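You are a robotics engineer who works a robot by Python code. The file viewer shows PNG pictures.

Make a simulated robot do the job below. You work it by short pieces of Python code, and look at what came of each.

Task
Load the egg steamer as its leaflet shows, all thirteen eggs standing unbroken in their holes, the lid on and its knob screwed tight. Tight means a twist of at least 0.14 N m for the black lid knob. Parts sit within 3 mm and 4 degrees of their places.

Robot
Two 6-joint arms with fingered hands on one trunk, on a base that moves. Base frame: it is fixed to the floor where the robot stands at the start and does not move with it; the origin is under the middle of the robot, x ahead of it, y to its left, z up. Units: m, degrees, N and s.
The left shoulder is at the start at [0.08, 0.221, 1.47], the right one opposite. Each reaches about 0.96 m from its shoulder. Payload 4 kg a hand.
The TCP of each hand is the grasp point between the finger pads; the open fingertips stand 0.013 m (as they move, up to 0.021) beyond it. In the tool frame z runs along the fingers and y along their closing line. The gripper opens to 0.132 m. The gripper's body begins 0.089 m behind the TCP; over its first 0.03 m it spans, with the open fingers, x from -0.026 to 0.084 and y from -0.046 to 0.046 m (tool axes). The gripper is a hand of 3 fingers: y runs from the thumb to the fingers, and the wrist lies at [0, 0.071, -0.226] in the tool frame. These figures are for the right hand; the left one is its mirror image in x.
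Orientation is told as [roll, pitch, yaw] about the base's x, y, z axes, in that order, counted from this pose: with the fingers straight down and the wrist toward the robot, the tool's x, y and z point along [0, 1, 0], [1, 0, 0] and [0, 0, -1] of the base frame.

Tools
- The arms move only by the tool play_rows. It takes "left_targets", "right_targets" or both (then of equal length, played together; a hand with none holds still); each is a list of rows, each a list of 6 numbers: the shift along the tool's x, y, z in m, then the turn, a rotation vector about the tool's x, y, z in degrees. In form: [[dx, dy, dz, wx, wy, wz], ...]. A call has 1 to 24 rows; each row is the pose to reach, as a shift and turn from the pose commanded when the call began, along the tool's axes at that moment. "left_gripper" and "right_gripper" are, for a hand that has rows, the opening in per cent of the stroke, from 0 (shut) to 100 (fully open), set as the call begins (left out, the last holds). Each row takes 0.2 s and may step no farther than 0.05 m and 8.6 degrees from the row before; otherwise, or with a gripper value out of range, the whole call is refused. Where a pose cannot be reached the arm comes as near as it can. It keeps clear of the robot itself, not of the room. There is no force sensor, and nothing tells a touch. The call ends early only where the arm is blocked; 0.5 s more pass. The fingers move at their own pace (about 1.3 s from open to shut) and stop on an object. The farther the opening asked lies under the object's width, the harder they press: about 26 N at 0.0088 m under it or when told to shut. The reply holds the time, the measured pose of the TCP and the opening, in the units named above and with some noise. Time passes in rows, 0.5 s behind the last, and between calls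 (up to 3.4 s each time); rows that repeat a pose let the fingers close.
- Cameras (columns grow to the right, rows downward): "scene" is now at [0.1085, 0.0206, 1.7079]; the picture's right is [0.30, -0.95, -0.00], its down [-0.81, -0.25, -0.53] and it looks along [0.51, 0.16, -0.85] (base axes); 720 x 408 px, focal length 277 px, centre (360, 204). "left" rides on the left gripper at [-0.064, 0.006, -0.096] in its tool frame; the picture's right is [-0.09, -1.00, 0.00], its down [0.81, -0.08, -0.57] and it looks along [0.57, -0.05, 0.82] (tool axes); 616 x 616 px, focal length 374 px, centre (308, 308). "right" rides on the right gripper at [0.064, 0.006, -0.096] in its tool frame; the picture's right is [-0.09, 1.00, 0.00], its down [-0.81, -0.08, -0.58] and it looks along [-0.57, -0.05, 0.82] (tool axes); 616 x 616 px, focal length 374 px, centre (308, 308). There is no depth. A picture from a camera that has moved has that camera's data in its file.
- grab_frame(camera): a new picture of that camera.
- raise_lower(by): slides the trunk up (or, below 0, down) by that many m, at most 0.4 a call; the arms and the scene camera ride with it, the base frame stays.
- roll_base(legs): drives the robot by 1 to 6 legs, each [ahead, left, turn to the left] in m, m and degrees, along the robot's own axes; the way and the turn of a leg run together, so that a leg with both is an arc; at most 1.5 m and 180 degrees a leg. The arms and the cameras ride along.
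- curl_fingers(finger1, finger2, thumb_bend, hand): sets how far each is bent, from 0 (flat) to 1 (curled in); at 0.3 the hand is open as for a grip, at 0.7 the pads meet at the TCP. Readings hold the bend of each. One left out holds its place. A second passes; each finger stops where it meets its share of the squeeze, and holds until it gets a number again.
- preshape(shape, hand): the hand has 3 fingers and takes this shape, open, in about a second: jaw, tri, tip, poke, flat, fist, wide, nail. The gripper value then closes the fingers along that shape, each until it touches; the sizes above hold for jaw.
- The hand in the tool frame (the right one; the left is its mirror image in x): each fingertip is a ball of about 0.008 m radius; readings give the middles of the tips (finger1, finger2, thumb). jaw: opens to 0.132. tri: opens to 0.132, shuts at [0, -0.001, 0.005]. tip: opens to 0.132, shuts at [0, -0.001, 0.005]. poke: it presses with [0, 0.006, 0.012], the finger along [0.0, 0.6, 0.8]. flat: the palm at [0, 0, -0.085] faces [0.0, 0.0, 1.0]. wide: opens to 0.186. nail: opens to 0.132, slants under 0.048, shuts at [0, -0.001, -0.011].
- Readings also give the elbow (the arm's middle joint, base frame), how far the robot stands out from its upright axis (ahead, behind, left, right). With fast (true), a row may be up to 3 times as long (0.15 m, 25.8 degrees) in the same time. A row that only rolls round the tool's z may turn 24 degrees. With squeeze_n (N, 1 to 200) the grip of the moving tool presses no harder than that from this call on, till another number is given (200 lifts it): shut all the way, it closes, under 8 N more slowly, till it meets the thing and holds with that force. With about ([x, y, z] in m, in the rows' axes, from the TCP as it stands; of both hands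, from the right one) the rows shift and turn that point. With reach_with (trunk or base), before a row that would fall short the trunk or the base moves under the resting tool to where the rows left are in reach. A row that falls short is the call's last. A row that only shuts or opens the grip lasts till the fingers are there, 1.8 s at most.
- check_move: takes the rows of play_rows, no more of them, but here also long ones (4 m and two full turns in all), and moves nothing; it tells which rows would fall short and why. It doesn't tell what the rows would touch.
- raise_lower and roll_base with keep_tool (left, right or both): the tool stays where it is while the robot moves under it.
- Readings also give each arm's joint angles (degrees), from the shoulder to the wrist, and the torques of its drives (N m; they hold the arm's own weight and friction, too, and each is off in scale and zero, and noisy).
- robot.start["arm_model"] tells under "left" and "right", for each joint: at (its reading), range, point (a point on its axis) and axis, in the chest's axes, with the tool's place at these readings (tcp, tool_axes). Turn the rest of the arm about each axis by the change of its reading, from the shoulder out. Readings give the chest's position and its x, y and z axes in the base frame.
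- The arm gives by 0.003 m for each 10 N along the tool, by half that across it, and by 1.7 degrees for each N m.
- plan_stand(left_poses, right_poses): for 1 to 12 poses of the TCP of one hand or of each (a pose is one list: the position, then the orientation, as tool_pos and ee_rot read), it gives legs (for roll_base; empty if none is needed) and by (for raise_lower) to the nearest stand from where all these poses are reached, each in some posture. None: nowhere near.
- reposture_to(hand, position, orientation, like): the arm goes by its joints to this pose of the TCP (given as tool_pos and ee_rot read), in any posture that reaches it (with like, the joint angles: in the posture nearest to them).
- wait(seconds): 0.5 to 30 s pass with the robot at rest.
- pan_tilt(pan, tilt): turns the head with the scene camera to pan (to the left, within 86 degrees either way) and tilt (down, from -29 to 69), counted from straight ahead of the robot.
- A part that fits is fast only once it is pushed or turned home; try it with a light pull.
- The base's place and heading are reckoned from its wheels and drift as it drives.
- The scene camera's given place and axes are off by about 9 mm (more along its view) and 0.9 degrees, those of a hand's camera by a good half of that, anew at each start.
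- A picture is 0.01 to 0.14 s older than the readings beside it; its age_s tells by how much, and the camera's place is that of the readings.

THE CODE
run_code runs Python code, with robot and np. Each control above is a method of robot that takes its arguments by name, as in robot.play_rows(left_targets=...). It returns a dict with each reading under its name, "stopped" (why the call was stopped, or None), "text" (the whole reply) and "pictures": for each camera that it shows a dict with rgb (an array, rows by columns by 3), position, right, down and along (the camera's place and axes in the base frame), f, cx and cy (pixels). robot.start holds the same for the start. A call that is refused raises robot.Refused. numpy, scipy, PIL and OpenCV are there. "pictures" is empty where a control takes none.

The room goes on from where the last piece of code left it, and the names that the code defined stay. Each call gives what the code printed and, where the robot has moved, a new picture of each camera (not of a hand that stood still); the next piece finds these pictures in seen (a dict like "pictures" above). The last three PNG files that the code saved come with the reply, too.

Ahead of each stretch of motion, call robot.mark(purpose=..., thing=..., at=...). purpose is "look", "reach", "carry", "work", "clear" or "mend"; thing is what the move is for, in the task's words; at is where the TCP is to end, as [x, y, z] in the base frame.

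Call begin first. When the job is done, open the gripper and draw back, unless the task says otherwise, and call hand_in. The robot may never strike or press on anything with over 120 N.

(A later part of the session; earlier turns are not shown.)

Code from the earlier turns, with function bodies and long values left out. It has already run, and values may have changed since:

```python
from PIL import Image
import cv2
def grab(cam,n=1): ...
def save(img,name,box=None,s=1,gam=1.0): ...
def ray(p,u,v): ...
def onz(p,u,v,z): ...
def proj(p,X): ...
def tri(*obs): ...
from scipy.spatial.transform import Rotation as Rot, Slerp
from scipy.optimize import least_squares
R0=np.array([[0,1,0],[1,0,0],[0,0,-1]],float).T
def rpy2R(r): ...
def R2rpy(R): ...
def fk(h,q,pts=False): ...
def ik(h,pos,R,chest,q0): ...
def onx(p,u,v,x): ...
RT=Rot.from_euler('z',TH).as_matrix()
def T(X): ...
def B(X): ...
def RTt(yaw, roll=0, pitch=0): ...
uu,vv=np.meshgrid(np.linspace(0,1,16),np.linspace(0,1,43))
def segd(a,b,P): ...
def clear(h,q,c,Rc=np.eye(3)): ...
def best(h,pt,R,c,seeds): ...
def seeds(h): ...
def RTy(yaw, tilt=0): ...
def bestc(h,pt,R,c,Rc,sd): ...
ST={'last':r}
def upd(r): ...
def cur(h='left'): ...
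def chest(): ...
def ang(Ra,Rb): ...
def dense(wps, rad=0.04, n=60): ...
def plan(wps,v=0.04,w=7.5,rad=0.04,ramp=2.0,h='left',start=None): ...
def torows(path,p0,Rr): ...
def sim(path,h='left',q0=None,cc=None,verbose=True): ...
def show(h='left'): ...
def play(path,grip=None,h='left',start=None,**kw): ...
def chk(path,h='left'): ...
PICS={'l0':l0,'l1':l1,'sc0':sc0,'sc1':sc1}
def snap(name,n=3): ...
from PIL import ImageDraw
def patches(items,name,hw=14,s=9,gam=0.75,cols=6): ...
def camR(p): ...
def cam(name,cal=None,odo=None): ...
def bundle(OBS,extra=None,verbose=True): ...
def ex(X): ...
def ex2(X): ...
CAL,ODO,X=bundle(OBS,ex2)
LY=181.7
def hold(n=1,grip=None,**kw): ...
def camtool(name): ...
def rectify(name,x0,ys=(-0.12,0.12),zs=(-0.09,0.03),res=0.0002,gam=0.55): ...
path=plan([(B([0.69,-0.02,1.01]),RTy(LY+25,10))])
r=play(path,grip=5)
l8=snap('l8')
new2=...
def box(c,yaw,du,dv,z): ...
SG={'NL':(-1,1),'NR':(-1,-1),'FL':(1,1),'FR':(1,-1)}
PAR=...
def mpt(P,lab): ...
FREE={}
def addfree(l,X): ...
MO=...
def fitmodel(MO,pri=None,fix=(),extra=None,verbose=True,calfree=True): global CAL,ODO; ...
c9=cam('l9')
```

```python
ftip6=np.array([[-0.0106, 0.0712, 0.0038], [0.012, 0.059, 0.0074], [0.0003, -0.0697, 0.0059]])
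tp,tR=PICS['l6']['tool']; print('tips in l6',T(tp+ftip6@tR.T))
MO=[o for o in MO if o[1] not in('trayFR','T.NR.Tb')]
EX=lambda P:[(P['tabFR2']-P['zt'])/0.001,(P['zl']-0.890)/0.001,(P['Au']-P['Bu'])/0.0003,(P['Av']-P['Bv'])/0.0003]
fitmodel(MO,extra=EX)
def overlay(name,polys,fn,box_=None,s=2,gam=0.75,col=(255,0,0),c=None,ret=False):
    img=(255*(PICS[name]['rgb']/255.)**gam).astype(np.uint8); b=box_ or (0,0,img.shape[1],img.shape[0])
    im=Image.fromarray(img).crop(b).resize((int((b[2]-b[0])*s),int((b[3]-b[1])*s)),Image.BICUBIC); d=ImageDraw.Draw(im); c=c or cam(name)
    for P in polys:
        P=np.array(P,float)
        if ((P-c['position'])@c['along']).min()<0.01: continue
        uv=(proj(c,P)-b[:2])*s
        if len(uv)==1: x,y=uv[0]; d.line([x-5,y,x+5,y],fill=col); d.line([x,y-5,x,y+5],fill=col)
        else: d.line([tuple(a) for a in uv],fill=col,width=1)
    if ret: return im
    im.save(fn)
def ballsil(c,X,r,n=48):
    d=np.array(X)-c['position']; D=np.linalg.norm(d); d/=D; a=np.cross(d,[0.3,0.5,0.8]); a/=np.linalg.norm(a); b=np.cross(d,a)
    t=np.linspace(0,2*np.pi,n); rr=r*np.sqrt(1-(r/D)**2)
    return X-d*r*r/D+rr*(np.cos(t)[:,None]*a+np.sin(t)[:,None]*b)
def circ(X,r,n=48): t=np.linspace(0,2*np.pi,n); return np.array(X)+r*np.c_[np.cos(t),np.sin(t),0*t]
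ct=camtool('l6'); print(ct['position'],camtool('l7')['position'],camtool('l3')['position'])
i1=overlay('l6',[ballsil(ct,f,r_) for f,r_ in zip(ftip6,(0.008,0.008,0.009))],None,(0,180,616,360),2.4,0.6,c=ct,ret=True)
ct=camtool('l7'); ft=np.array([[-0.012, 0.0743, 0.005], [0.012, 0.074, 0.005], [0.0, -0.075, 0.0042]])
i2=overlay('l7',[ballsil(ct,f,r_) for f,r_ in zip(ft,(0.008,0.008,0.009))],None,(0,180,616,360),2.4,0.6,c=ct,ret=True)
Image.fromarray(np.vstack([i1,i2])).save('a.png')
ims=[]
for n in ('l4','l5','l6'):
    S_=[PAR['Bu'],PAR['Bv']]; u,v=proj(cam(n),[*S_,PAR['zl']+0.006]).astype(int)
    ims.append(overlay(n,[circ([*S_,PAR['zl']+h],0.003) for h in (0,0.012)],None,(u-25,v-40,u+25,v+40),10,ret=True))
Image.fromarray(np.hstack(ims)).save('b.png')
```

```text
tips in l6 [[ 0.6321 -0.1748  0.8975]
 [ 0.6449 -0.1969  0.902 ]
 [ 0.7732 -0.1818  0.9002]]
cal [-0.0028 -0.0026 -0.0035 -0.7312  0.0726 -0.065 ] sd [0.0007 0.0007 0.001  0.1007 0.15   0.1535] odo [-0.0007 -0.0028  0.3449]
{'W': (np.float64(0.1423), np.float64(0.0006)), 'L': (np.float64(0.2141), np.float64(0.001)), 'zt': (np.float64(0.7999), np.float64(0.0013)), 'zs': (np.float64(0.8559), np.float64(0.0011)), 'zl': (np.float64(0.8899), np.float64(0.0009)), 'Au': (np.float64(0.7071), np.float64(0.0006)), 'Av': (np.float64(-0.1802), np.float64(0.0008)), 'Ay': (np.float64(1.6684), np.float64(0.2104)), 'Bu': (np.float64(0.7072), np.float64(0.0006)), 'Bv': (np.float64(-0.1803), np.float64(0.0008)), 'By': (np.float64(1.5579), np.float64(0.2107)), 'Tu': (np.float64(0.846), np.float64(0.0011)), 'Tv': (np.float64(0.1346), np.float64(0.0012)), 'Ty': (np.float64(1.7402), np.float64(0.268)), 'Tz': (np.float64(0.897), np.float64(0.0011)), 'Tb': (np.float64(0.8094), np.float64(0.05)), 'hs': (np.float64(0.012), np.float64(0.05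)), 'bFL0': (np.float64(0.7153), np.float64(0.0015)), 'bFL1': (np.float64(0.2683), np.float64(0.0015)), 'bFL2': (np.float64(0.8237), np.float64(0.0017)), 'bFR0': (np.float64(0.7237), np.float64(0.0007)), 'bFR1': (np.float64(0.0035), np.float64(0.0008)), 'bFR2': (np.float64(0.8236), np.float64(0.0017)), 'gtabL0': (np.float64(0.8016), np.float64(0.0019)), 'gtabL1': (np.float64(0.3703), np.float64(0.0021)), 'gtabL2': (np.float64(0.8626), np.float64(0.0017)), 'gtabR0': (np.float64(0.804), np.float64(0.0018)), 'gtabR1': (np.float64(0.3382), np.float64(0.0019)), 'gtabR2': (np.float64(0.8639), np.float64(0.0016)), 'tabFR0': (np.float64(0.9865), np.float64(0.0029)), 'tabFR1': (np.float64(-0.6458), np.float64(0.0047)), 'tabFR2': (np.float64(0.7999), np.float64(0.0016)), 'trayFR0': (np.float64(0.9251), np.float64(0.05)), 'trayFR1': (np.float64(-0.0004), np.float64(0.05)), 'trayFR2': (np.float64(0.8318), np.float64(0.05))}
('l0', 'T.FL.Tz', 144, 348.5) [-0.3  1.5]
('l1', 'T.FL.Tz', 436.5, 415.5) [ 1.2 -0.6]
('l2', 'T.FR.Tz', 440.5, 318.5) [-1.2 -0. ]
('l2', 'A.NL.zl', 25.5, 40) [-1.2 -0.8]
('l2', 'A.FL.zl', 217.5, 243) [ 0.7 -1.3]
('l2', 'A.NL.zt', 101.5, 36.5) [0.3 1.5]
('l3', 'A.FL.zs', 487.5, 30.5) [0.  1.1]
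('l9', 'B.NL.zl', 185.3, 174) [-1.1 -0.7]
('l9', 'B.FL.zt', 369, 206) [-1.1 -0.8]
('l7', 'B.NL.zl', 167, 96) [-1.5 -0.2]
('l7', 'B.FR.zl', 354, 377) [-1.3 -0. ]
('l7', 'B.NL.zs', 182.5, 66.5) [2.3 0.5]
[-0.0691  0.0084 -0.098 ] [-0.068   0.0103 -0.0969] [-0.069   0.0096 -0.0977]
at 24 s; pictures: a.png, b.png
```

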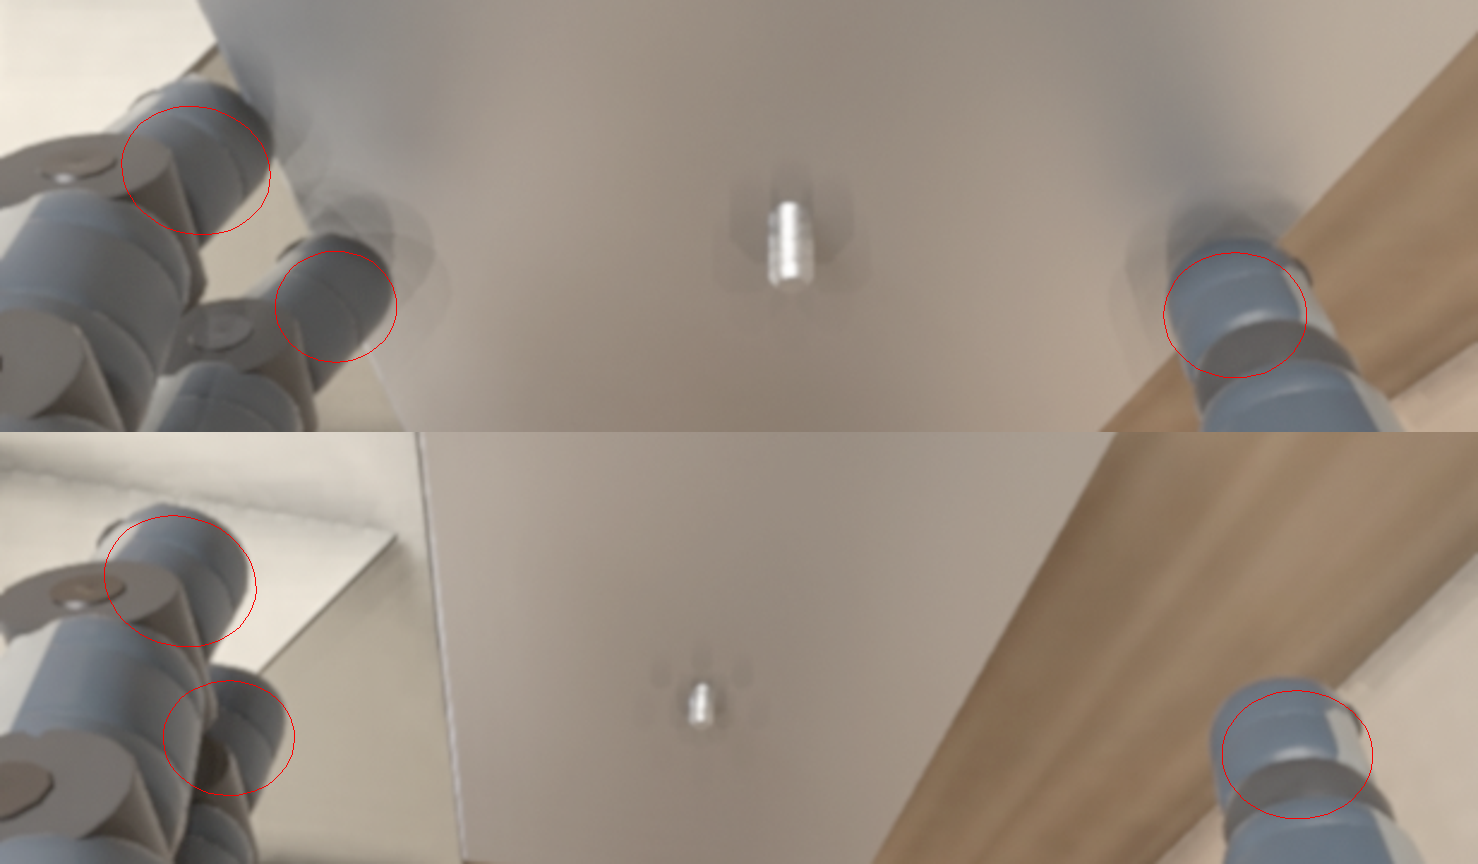

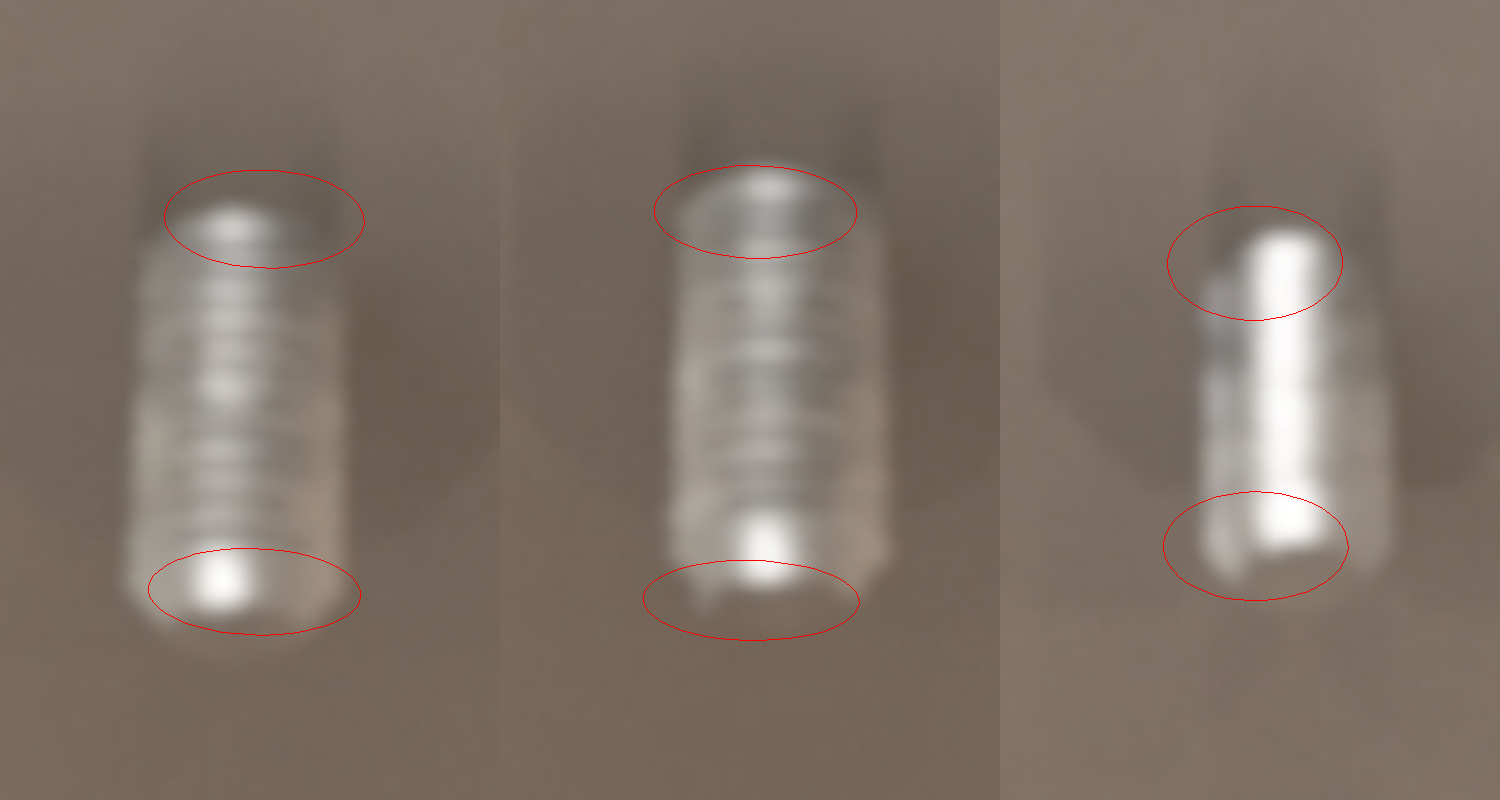

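```python
LEAF=B(np.c_[0.418+0.151*uu.ravel(),-0.141-0.42*vv.ravel(),0.803+0.257*uu.ravel()])
ps=[robot.grab_frame(camera='left')['pictures']['left'] for i in range(4)]
print([p['position'] for p in ps],[p['along'] for p in ps])
Ms=[];
for n in ('l0','l1','l2','l3','l4','l5','l6','l7','l9'):
    p=PICS[n]; tp,tR=p['tool']; Ms.append((tR.T@(p['position']-tp),tR.T@camR(p))); print(n,Ms[-1][0],np.degrees(Rot.from_matrix(Ms[0][1].T@Ms[-1][1]).as_rotvec()))
def RG(yaw,a=0,tilt=0):
    return RT@Rot.from_euler('z',yaw,degrees=True).as_matrix()@R0@Rot.from_euler('x',a,degrees=True).as_matrix()@Rot.from_euler('y',tilt,degrees=True).as_matrix()
def lidgrip(c,yaw,ztop,a=12,tilt=30,gap=0.0003):
    R=RG(180+yaw,a,tilt); th=B(box(c,yaw,0.012,0,ztop+0.009+gap))
    return th-R@np.array([0,-0.0468,0.005]),R
for t in (20,30,35,40):
    g=lidgrip((0.7072,-0.1803),1.6,0.890,tilt=t); print(t,T(g[0]))
    sim(plan([(g[0]+[0,0,0.04],g[1]),g]))
    g2=lidgrip((0.897,-0.175),1.6,0.842,tilt=t)
    sim(plan([(g[0]+[0,0,0.04],g[1]),(g2[0]+[0,0,0.08],g2[1]),g2]))
```

```text
[array([0.6368, 0.1236, 1.0933]), array([0.6368, 0.1236, 1.0933]), array([0.6368, 0.1236, 1.0933]), array([0.6368, 0.1236, 1.0933])] [array([ 0.4388, -0.5567, -0.7053]), array([ 0.4388, -0.5567, -0.7053]), array([ 0.4388, -0.5567, -0.7053]), array([ 0.4388, -0.5567, -0.7053])]
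l0 [-0.0633  0.0062 -0.0964] [0. 0. 0.]
l1 [-0.0631  0.0052 -0.0951] [-0.1457 -0.0386  0.1665]
l2 [-0.0644  0.0044 -0.0969] [-0.0518 -0.0181 -0.0156]
l3 [-0.0652  0.0064 -0.0963] [-0.0787  0.0068 -0.0606]
l4 [-0.0645  0.0071 -0.0967] [-0.1611 -0.095  -0.1778]
l5 [-0.0665  0.0063 -0.0962] [-0.0933  0.0979 -0.0726]
l6 [-0.0653  0.0053 -0.0967] [-0.0911  0.0417 -0.0169]
l7 [-0.0641  0.0071 -0.0955] [-0.1424  0.0622 -0.1021]
l9 [-0.0628  0.0069 -0.095 ] [-0.0754 -0.0492  0.0243]
20 [ 0.6724 -0.1796  0.8942]
rows 8 err 0.0 leaflet clear -0.018 jump 8 qend [ -18.    5.    0.   91.  -27.  -45. -123.] min [ -18.    4.    0.   91.  -27.  -84. -130.] max [  -5.    8.    0.  111.  -24.  -45. -123.]
rows 13 err 0.0 leaflet clear 0.02 jump 13 qend [  -5.   38.    0.   32.  -29.  -17. -122.] min [ -16.    5.    0.   32.  -29.  -84. -137.] max [  -5.   38.    0.  111.  -15.  -17. -122.]
30 [ 0.6725 -0.1788  0.8938]
rows 8 err 0.0 leaflet clear 0.011 jump 10 qend [ -14.    1.    0.   91.  -16.  -35. -127.] min [ -14.    1.    0.   91.  -25.  -84. -129.] max [  -4.    7.    0.  111.  -14.  -35. -127.]
rows 13 err 0.0 leaflet clear 0.03 jump 13 qend [  -2.   36.    0.   32.    8.   -9. -153.] min [ -12.    2.    0.   32.  -25.  -84. -153.] max [  -2.   36.    0.  111.    8.   -9. -128.]
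35 [ 0.6725 -0.1784  0.8936]
rows 9 err 0.0 leaflet clear 0.026 jump 10 qend [ -11.    0.    0.   91.   -8.  -30. -131.] min [ -11.    0.    0.   91.  -25.  -84. -132.] max [  -4.    7.    0.  111.   -8.  -30. -128.]
rows 14 err 1.6 leaflet clear 0.035 jump 13 qend [  -1.   35.    0.   33.   29.   -8. -172.] min [ -10.    0.    0.   33.  -25.  -84. -172.] max [   0.   35.    0.  111.   29.   -8. -128.]
40 [ 0.6726 -0.1781  0.8933]
rows 9 err 0.0 leaflet clear 0.037 jump 10 qend [  -9.   -0.    0.   90.    2.  -25. -137.] min [  -9.   -1.    0.   90.  -25.  -84. -137.] max [  -4.    7.    0.  111.    2.  -25. -128.]
rows 14 err 5.1 leaflet clear 0.043 jump 13 qend [  -0.   33.    0.   36.   32.   -8. -172.] min [  -8.   -1.    0.   36.  -25.  -84. -172.] max [   1.   33.    0.  111.   33.   -8. -128.]
at 24 s; pictures: none, as the robot has not moved
```

```python
MP=np.array([-0.064,0.006,-0.096]); MR=Rot.from_matrix([m[1] for m in Ms]).mean().as_matrix()
print(MR.T)
ST['cmd']=cur()
def blend(a,b,g): return a[0]+g*(b[0]-a[0]), a[1]@Rot.from_rotvec(g*Rot.from_matrix(a[1].T@b[1]).as_rotvec()).as_matrix()
def go(wps,grip=None,v=0.04,w=7.5,rad=0.04,ramp=2.0,extra=0,free=True,mincl=0.015,**kw):
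    st=ST['cmd']; path=plan(wps,v,w,rad,ramp,start=st)+[wps[-1]]*extra
    e,cl,q=sim(path)
    assert e<1.0 and cl>mincl, 'path not accepted'
    r=play(path,grip,start=st,**kw); m=cur(); c=ST['cmd']
    print('  meas-cmd mm',(T(m[0]-c[0])*1000).round(1),'deg',T(np.degrees(Rot.from_matrix(m[1]@c[1].T).as_rotvec())).round(2),'tips',r['left_fingertips'],'tq',r['left_joint torques'])
    if free and not r.get('stopped'): ST['cmd']=blend(c,m,0.25)
    return r
def snap(name,n=3,free=True):
    p=grab('left',n); R=camR(p)@MR.T; pc=(np.array(p['position'])-R@MP,R)
    est=blend(pc,cur(),0.5)
    print('  cam-tool mm',(T(pc[0]-cur()[0])*1000).round(1))
    if free: est=blend(est,ST['cmd'],0.35)
    p['raw']=(p['position'],camR(p)); p['tool']=est; Rc=est[1]@MR
    p['position']=est[0]+est[1]@MP; p['right'],p['down'],p['along']=Rc.T
    PICS[name]=p; return p
G1=lidgrip((0.7072,-0.1803),1.6,0.890,a=12.5,tilt=35,gap=0.0005)
robot.mark(purpose='reach',thing='lid',at=list(map(float,G1[0])))
r=go([(G1[0]+B([0,0.015,0.05]),G1[1]),G1],grip=69,v=0.03,rad=0.03)
p=snap('l10'); ct=camtool('l10')
def tipsil(name):
    tp,tR=PICS[name]['tool']; c=cam(name)
    return [ballsil(c,T(tp+tR@f),r_) for f,r_ in zip(np.array(ST['last']['left_fingertips']),(0.008,0.008,0.009))]
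def rect(c,yaw,W,L,z): return [box(c,yaw,a*W/2,b*L/2,z) for a,b in ((-1,1),(1,1),(1,-1),(-1,-1),(-1,1))]
def tipsw():
    tp,tR=cur(); return T(tp+np.array(ST['last']['left_fingertips'])@tR.T)
print(tipsw())
overlay('l10',tipsil('l10')+[circ([0.7072,-0.1803,0.89+h],0.003) for h in (0,0.012)]+[rect((0.7072,-0.1803),1.6,0.1423,0.214,0.89)[2:4]],'a.png',gam=0.65)
s=grab('scene',6); save(s['rgb'],'b.png',(330,195,470,315),8,0.75)
```

```text
[[-0.0927 -0.9957 -0.0001]
 [ 0.8148 -0.0758 -0.5747]
 [ 0.5723 -0.0533  0.8183]]
rows 9 err 0.0 leaflet clear 0.028 jump 10 qend [ -11.    0.    0.   91.   -9.  -30. -130.] min [ -11.   -1.    0.   91.  -25.  -84. -134.] max [  -4.    7.    0.  111.   -6.  -30. -129.]
t 26.4 TCP(table) [ 0.6714 -0.1778  0.8933] rpy(table) [  35.    12.3 -178.2] w 0.0937 q [-11.4, -0.4, 0.0, 91.0, -9.1, -29.3, -129.9] chest z 1.4697
  meas-cmd mm [-1.1  0.6 -0.1] deg [-0.01  0.2   0.2 ] tips [[-0.0125, 0.0541, 0.0059], [0.0128, 0.0529, 0.0059], [0.0002, -0.0545, 0.0045]] tq [-1.09, 7.75, -0.47, 6.49, 0.04, 0.64, 0.06]
  cam-tool mm [-0.7 -0.7  1.1]
[[ 0.621  -0.1725  0.87  ]
 [ 0.6197 -0.1933  0.8845]
 [ 0.7255 -0.1788  0.9014]]
at 26 s; pictures: scene, left, a.png, b.png
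```

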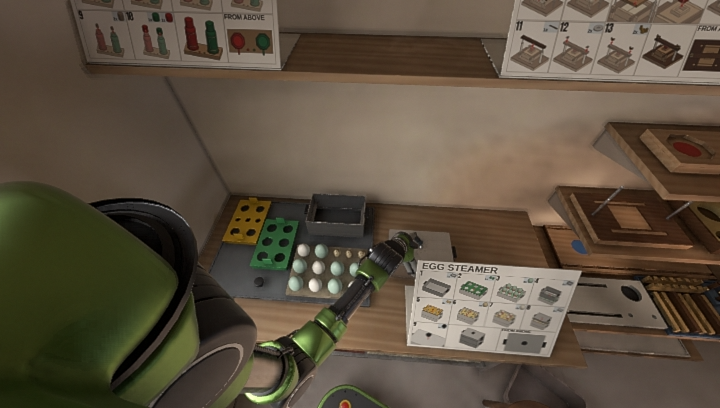

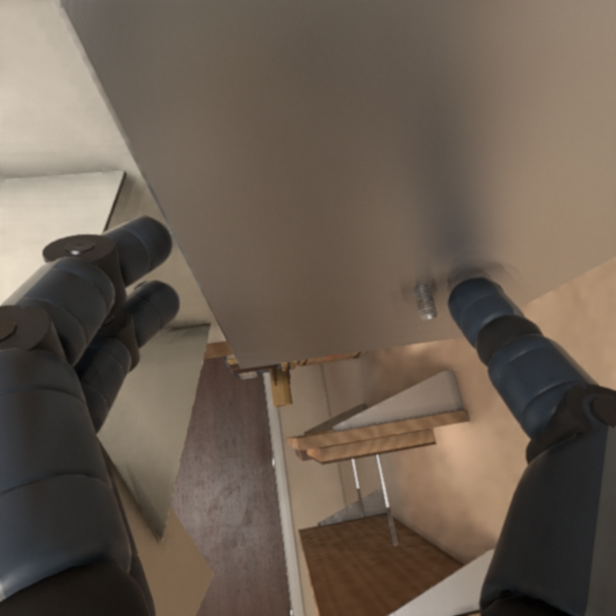

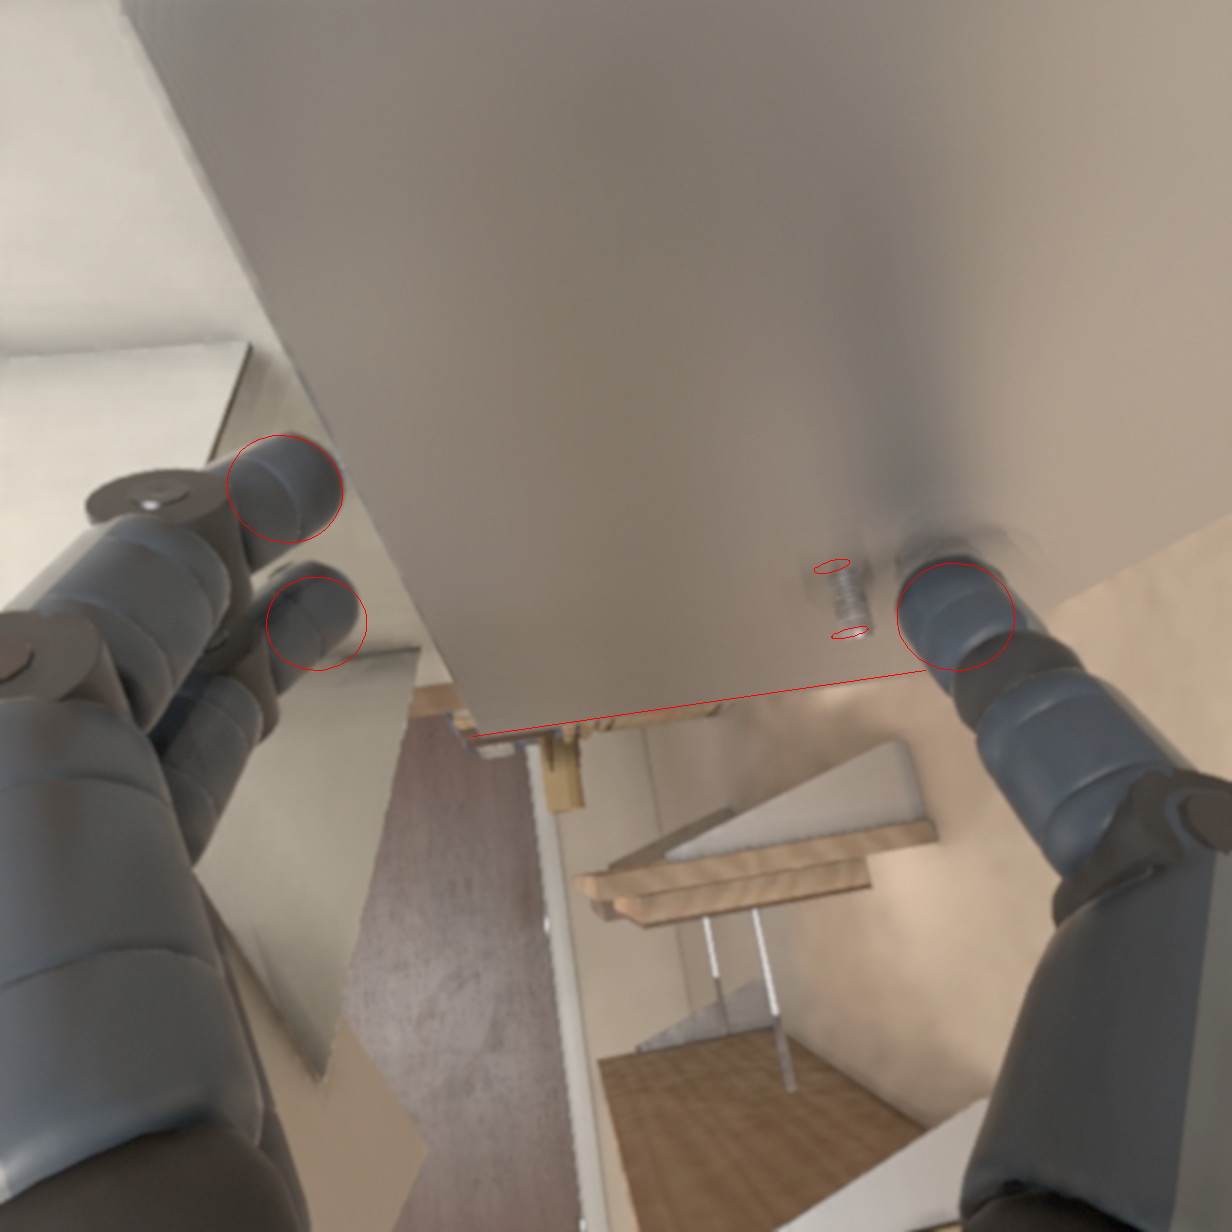

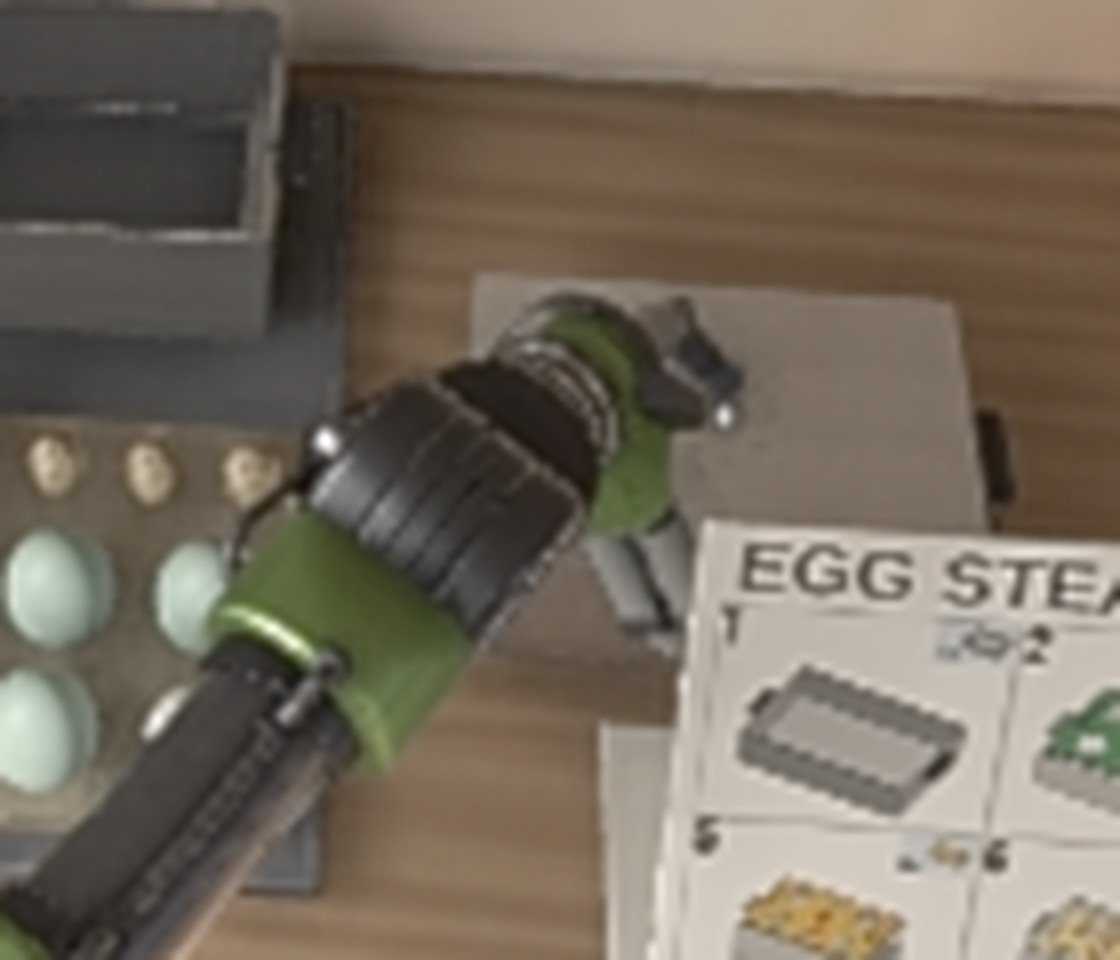

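```python
G1b=(ST['cmd'][0]+B([0.0018,-0.0006,-0.001]),ST['cmd'][1])
r=go([G1b],grip=0,extra=3,free=False,squeeze_n=20)
p=snap('l11',free=False); print(tipsw(),r['left_bend'])
overlay('l11',tipsil('l11')+[circ([0.7072,-0.1803,0.89+h],0.003) for h in (0,0.012)]+[rect((0.7072,-0.1803),1.6,0.1423,0.214,0.89)[2:4]],'a.png',gam=0.6)
```

```text
rows 6 err 0.0 leaflet clear 0.028 jump 1 qend [ -11.    0.    0.   90.   -9.  -30. -130.] min [ -11.    0.    0.   90.   -9.  -30. -130.] max [ -11.    0.    0.   91.   -9.  -30. -130.]
t 29.1 TCP(table) [ 0.6724 -0.1796  0.8959] rpy(table) [  35.1   12.9 -178.3] w 0.0696 q [-11.4, -0.1, 0.0, 90.7, -9.5, -28.7, -129.9] chest z 1.4689
  meas-cmd mm [-1.7 -0.7  3.5] deg [-0.08 -0.45  0.03] tips [[-0.012, 0.0446, 0.0055], [0.0112, 0.0425, 0.0059], [0.0004, -0.0453, 0.0037]] tq [-0.71, 6.42, -0.45, 3.18, 0.15, -0.34, -0.01]
  cam-tool mm [ 1.   1.3 -0.7]
[[ 0.6313 -0.1741  0.8748]
 [ 0.631  -0.1934  0.888 ]
 [ 0.7173 -0.1807  0.9033]] [0.48, 0.5, 0.48]
at 29 s; pictures: scene, left, a.png
```

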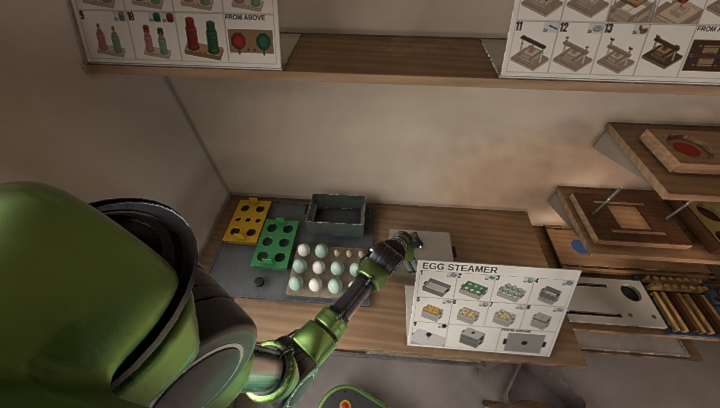

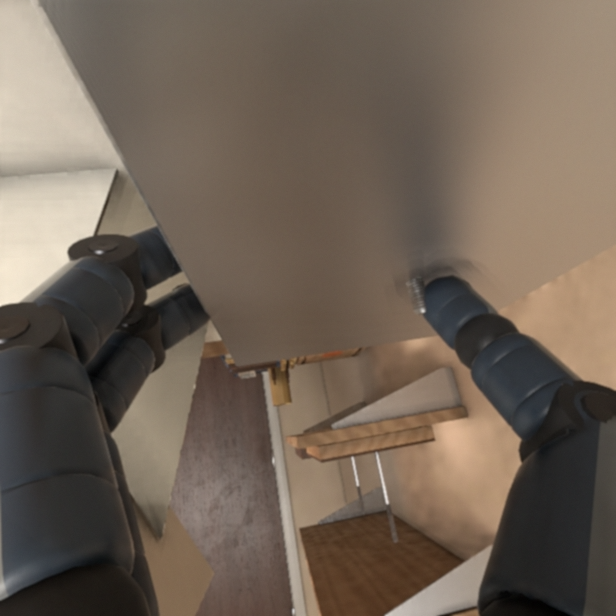

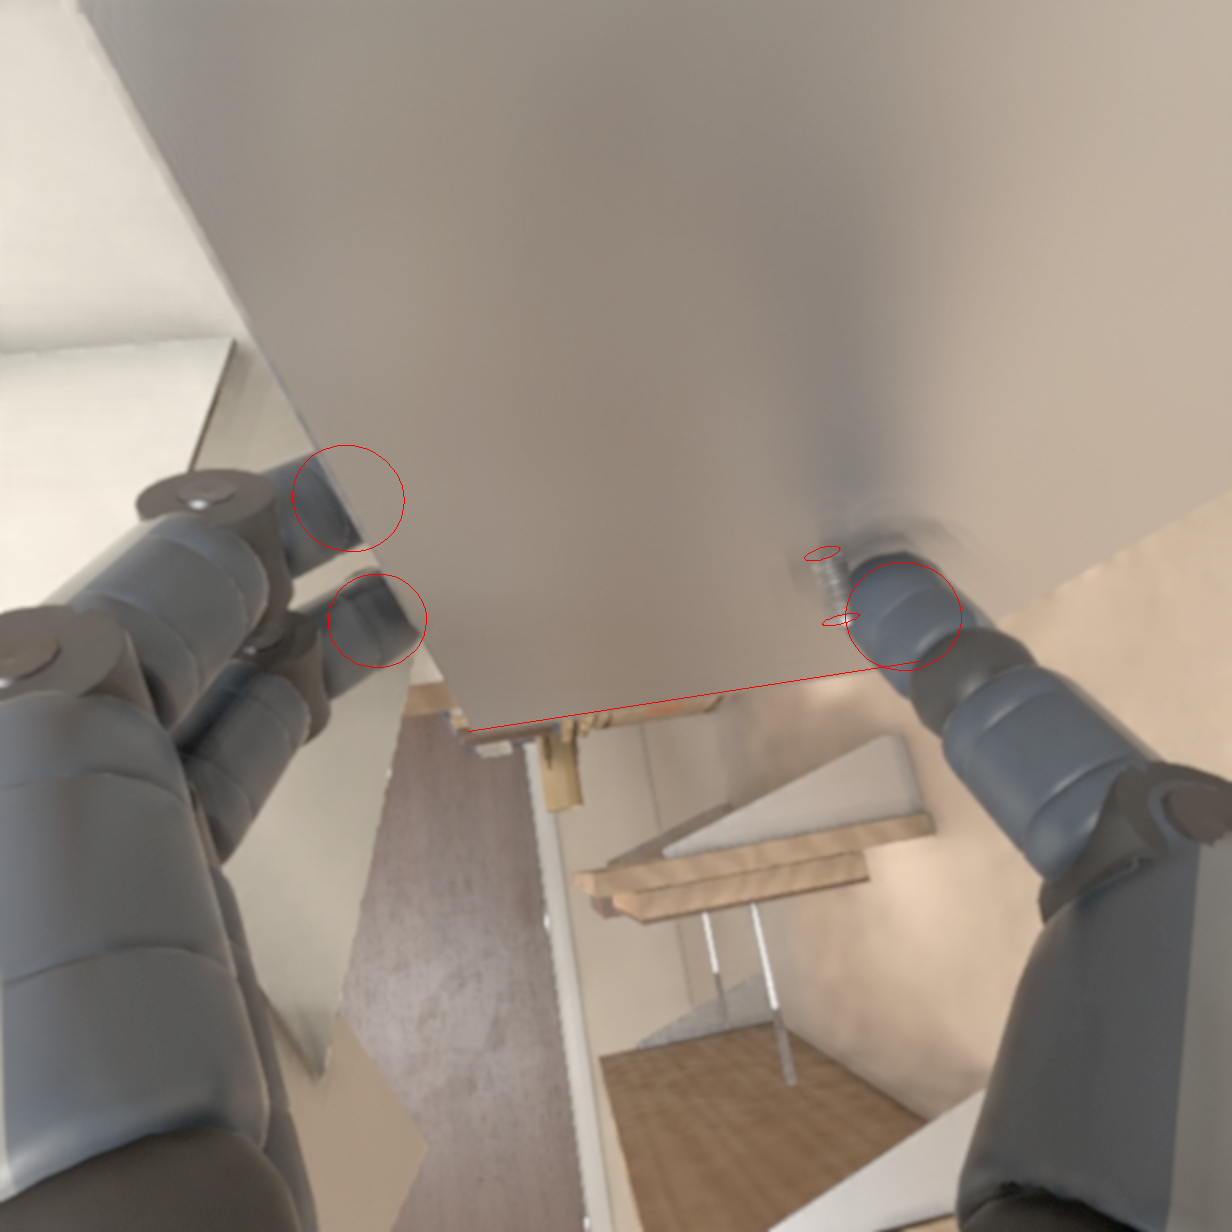

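```python
robot.mark(purpose='carry',thing='lid',at=list(map(float,B([0.861,-0.175,0.846]))))
r=go([(G1b[0]+[0,0,0.009],G1b[1])],v=0.004,free=False)
p=snap('l12',free=False); print(tipsw(),r['left_bend'])
overlay('l12',tipsil('l12')+[circ([0.7072,-0.1803,0.89+h],0.003) for h in (0,0.012)]+[rect((0.7072,-0.1803),1.6,0.1423,0.214,0.89)[2:4]],'a.png',gam=0.6)
```

```text
rows 5 err 0.0 leaflet clear 0.026 jump 1 qend [ -11.    1.    0.   92.   -9.  -31. -131.] min [ -11.    1.    0.   90.   -9.  -31. -131.] max [ -11.    1.    0.   92.   -9.  -30. -130.]
t 30.7 TCP(table) [ 0.6729 -0.1795  0.9004] rpy(table) [  34.9   11.9 -178.3] w 0.0691 q [-11.3, 0.1, 0.0, 91.7, -8.2, -30.9, -130.8] chest z 1.4704
  meas-cmd mm [-1.1 -0.7 -1. ] deg [0.08 0.55 0.07] tips [[-0.012, 0.0446, 0.0055], [0.0112, 0.0425, 0.0059], [-0.0005, -0.0441, 0.0043]] tq [-0.42, 11.92, -0.39, 9.43, 0.24, 1.47, 0.18]
  cam-tool mm [-0.2  1.3  0.4]
[[ 0.6315 -0.1741  0.8801]
 [ 0.6314 -0.1933  0.8932]
 [ 0.7169 -0.1803  0.9058]] [0.48, 0.5, 0.48]
at 31 s; pictures: scene, left, a.png
```

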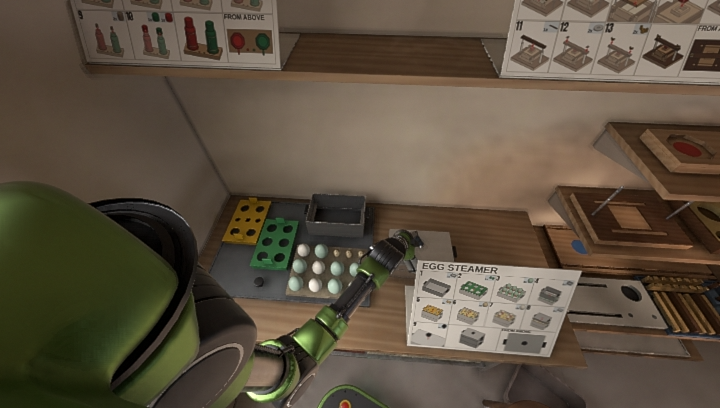

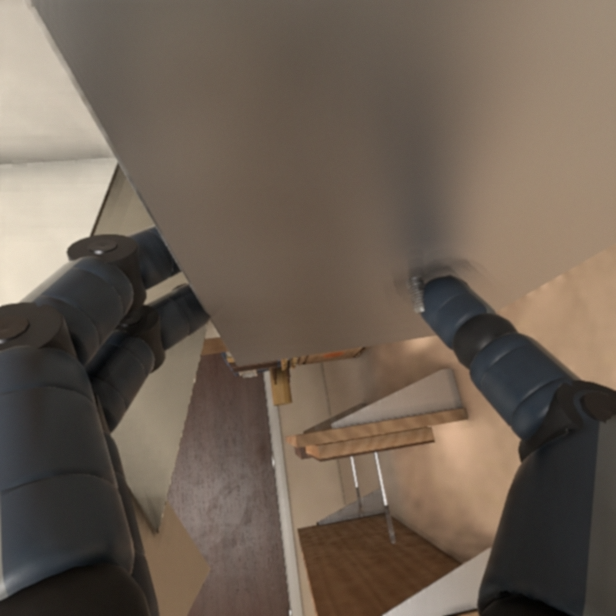

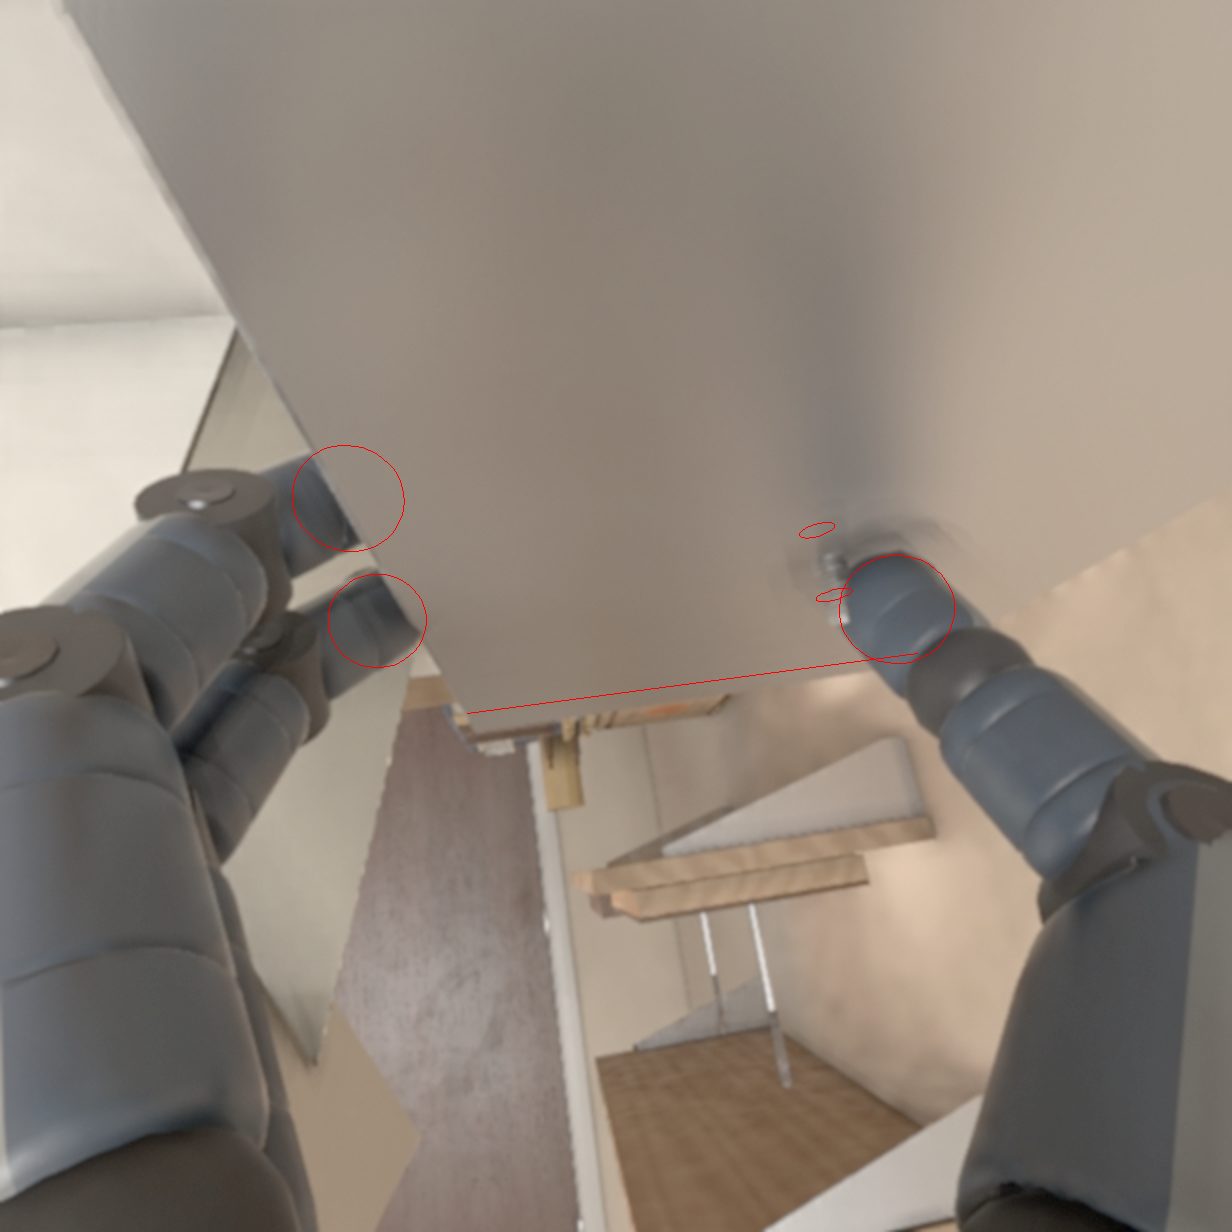

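```python
r=go([(G1b[0]+[0,0,0.04],G1b[1])],v=0.008,free=False)
p=snap('l13',free=False); print(tipsw(),r['left_bend'])
def side(names,fn,box_,s,gam=0.6):
    ims=[np.array(overlay(n,[],None,box_,s,gam,ret=True)) for n in names]; Image.fromarray(np.hstack(ims)).save(fn)
side(['l11','l12','l13'],'a.png',(390,255,490,345),5)
s=grab('scene',6); save(s['rgb'],'b.png',(330,195,470,315),8,0.75)
```

```text
rows 6 err 0.0 leaflet clear 0.024 jump 1 qend [ -11.    0.    0.   97.   -7.  -36. -132.] min [ -11.    0.    0.   92.   -8.  -36. -132.] max [ -11.    0.    0.   97.   -7.  -31. -131.]
t 32.2 TCP(table) [ 0.6725 -0.179   0.9317] rpy(table) [  34.9   11.9 -178.1] w 0.069 q [-11.4, -0.2, 0.0, 97.4, -7.5, -36.1, -131.8] chest z 1.4704
  meas-cmd mm [-1.6 -0.2 -0.7] deg [0.08 0.55 0.27] tips [[-0.012, 0.0446, 0.0055], [0.0112, 0.0425, 0.0059], [-0.0005, -0.0441, 0.0043]] tq [-0.32, 10.3, -0.54, 9.17, 0.23, 1.2, 0.13]
  cam-tool mm [ 1.5  0.4 -0.3]
[[ 0.631  -0.1737  0.9114]
 [ 0.631  -0.1929  0.9245]
 [ 0.7165 -0.1796  0.9371]] [0.48, 0.5, 0.48]
at 32 s; pictures: scene, left, a.png, b.png
```

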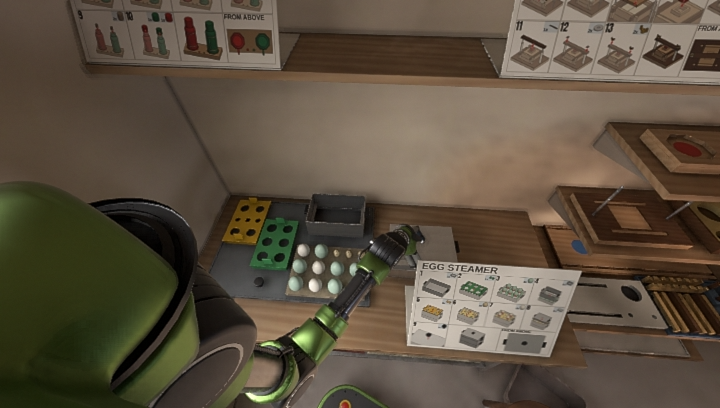

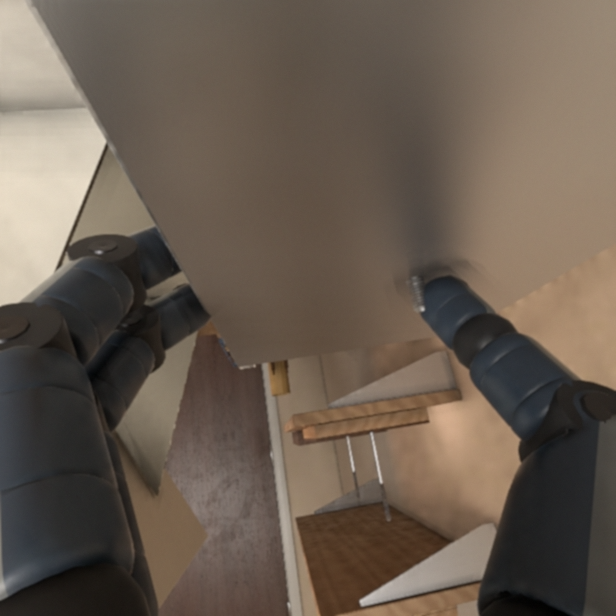

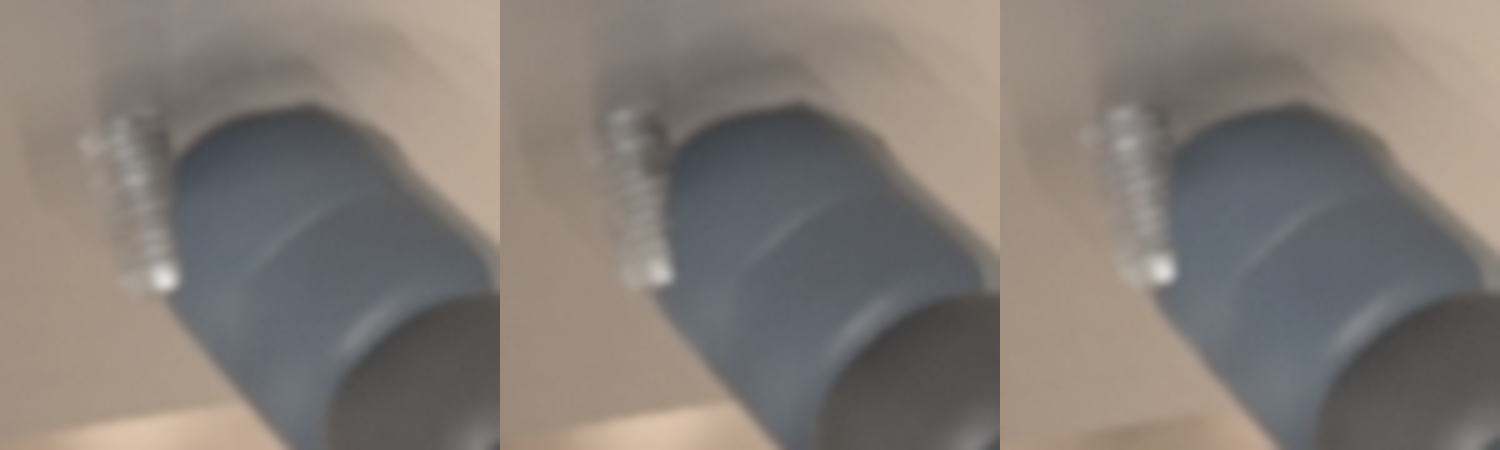

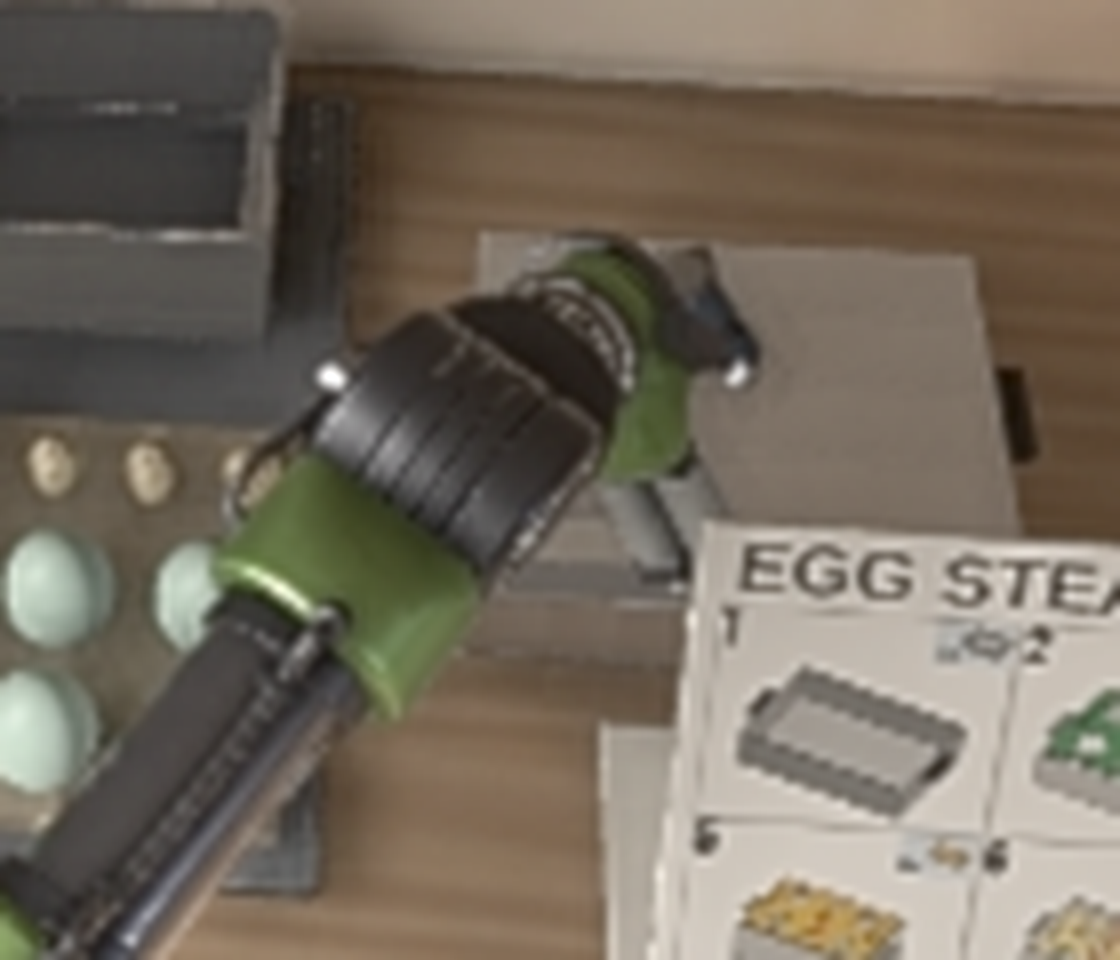

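```python
def topview(name,z,ur,vr,res=0.0005,gam=0.7,grid=0.02,c=None):
    c=c or cam(name); V,U=np.meshgrid(np.arange(vr[1],vr[0],-res)-res/2,np.arange(ur[1],ur[0],-res)-res/2)
    uv=proj(c,np.stack([U,V,np.full_like(U,z)],-1)).astype(np.float32)-0.5
    im=cv2.remap(PICS[name]['rgb'],uv[...,0],uv[...,1],cv2.INTER_CUBIC); im=(255*(im/255.)**gam).astype(np.uint8)
    if grid:
        for u in np.arange(np.ceil(ur[0]/grid)*grid,ur[1],grid):
            y=int(round((ur[1]-u)/res-0.5)); cv2.line(im,(0,y),(12,y),(255,0,0),1); cv2.putText(im,'%d'%round(u*1000),(14,y+4),0,0.4,(255,255,0))
            for v in np.arange(np.ceil(vr[0]/grid)*grid,vr[1],grid):
                x=int(round((vr[1]-v)/res-0.5)); cv2.circle(im,(x,y),1,(255,0,0),-1)
        for v in np.arange(np.ceil(vr[0]/grid)*grid,vr[1],grid):
            x=int(round((vr[1]-v)/res-0.5)); cv2.line(im,(x,0),(x,10),(255,0,0),1); cv2.putText(im,'%d'%round(v*1000),(x-14,22),0,0.35,(255,255,0))
    return im
Image.fromarray(np.vstack([topview(n,0.80,(0.92,1.03),(-0.5,0.1)) for n in ('l2','l7','l9','l1')])).save('a.png')
c0=ST['cmd']; Rl=RG(181.6,13.3,35)
path=plan([(c0[0]+B([0.186,0.005,0]),Rl)],v=0.02,start=c0); e,cl,q=sim(path)
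```

```text
rows 12 err 0.0 leaflet clear 0.027 jump 5 qend [  -0.   27.    0.   60.   12.  -26. -155.] min [ -11.    1.    0.   60.   -7.  -36. -155.] max [  -0.   27.    0.   96.   12.  -26. -133.]
at 32 s; pictures: a.png
```

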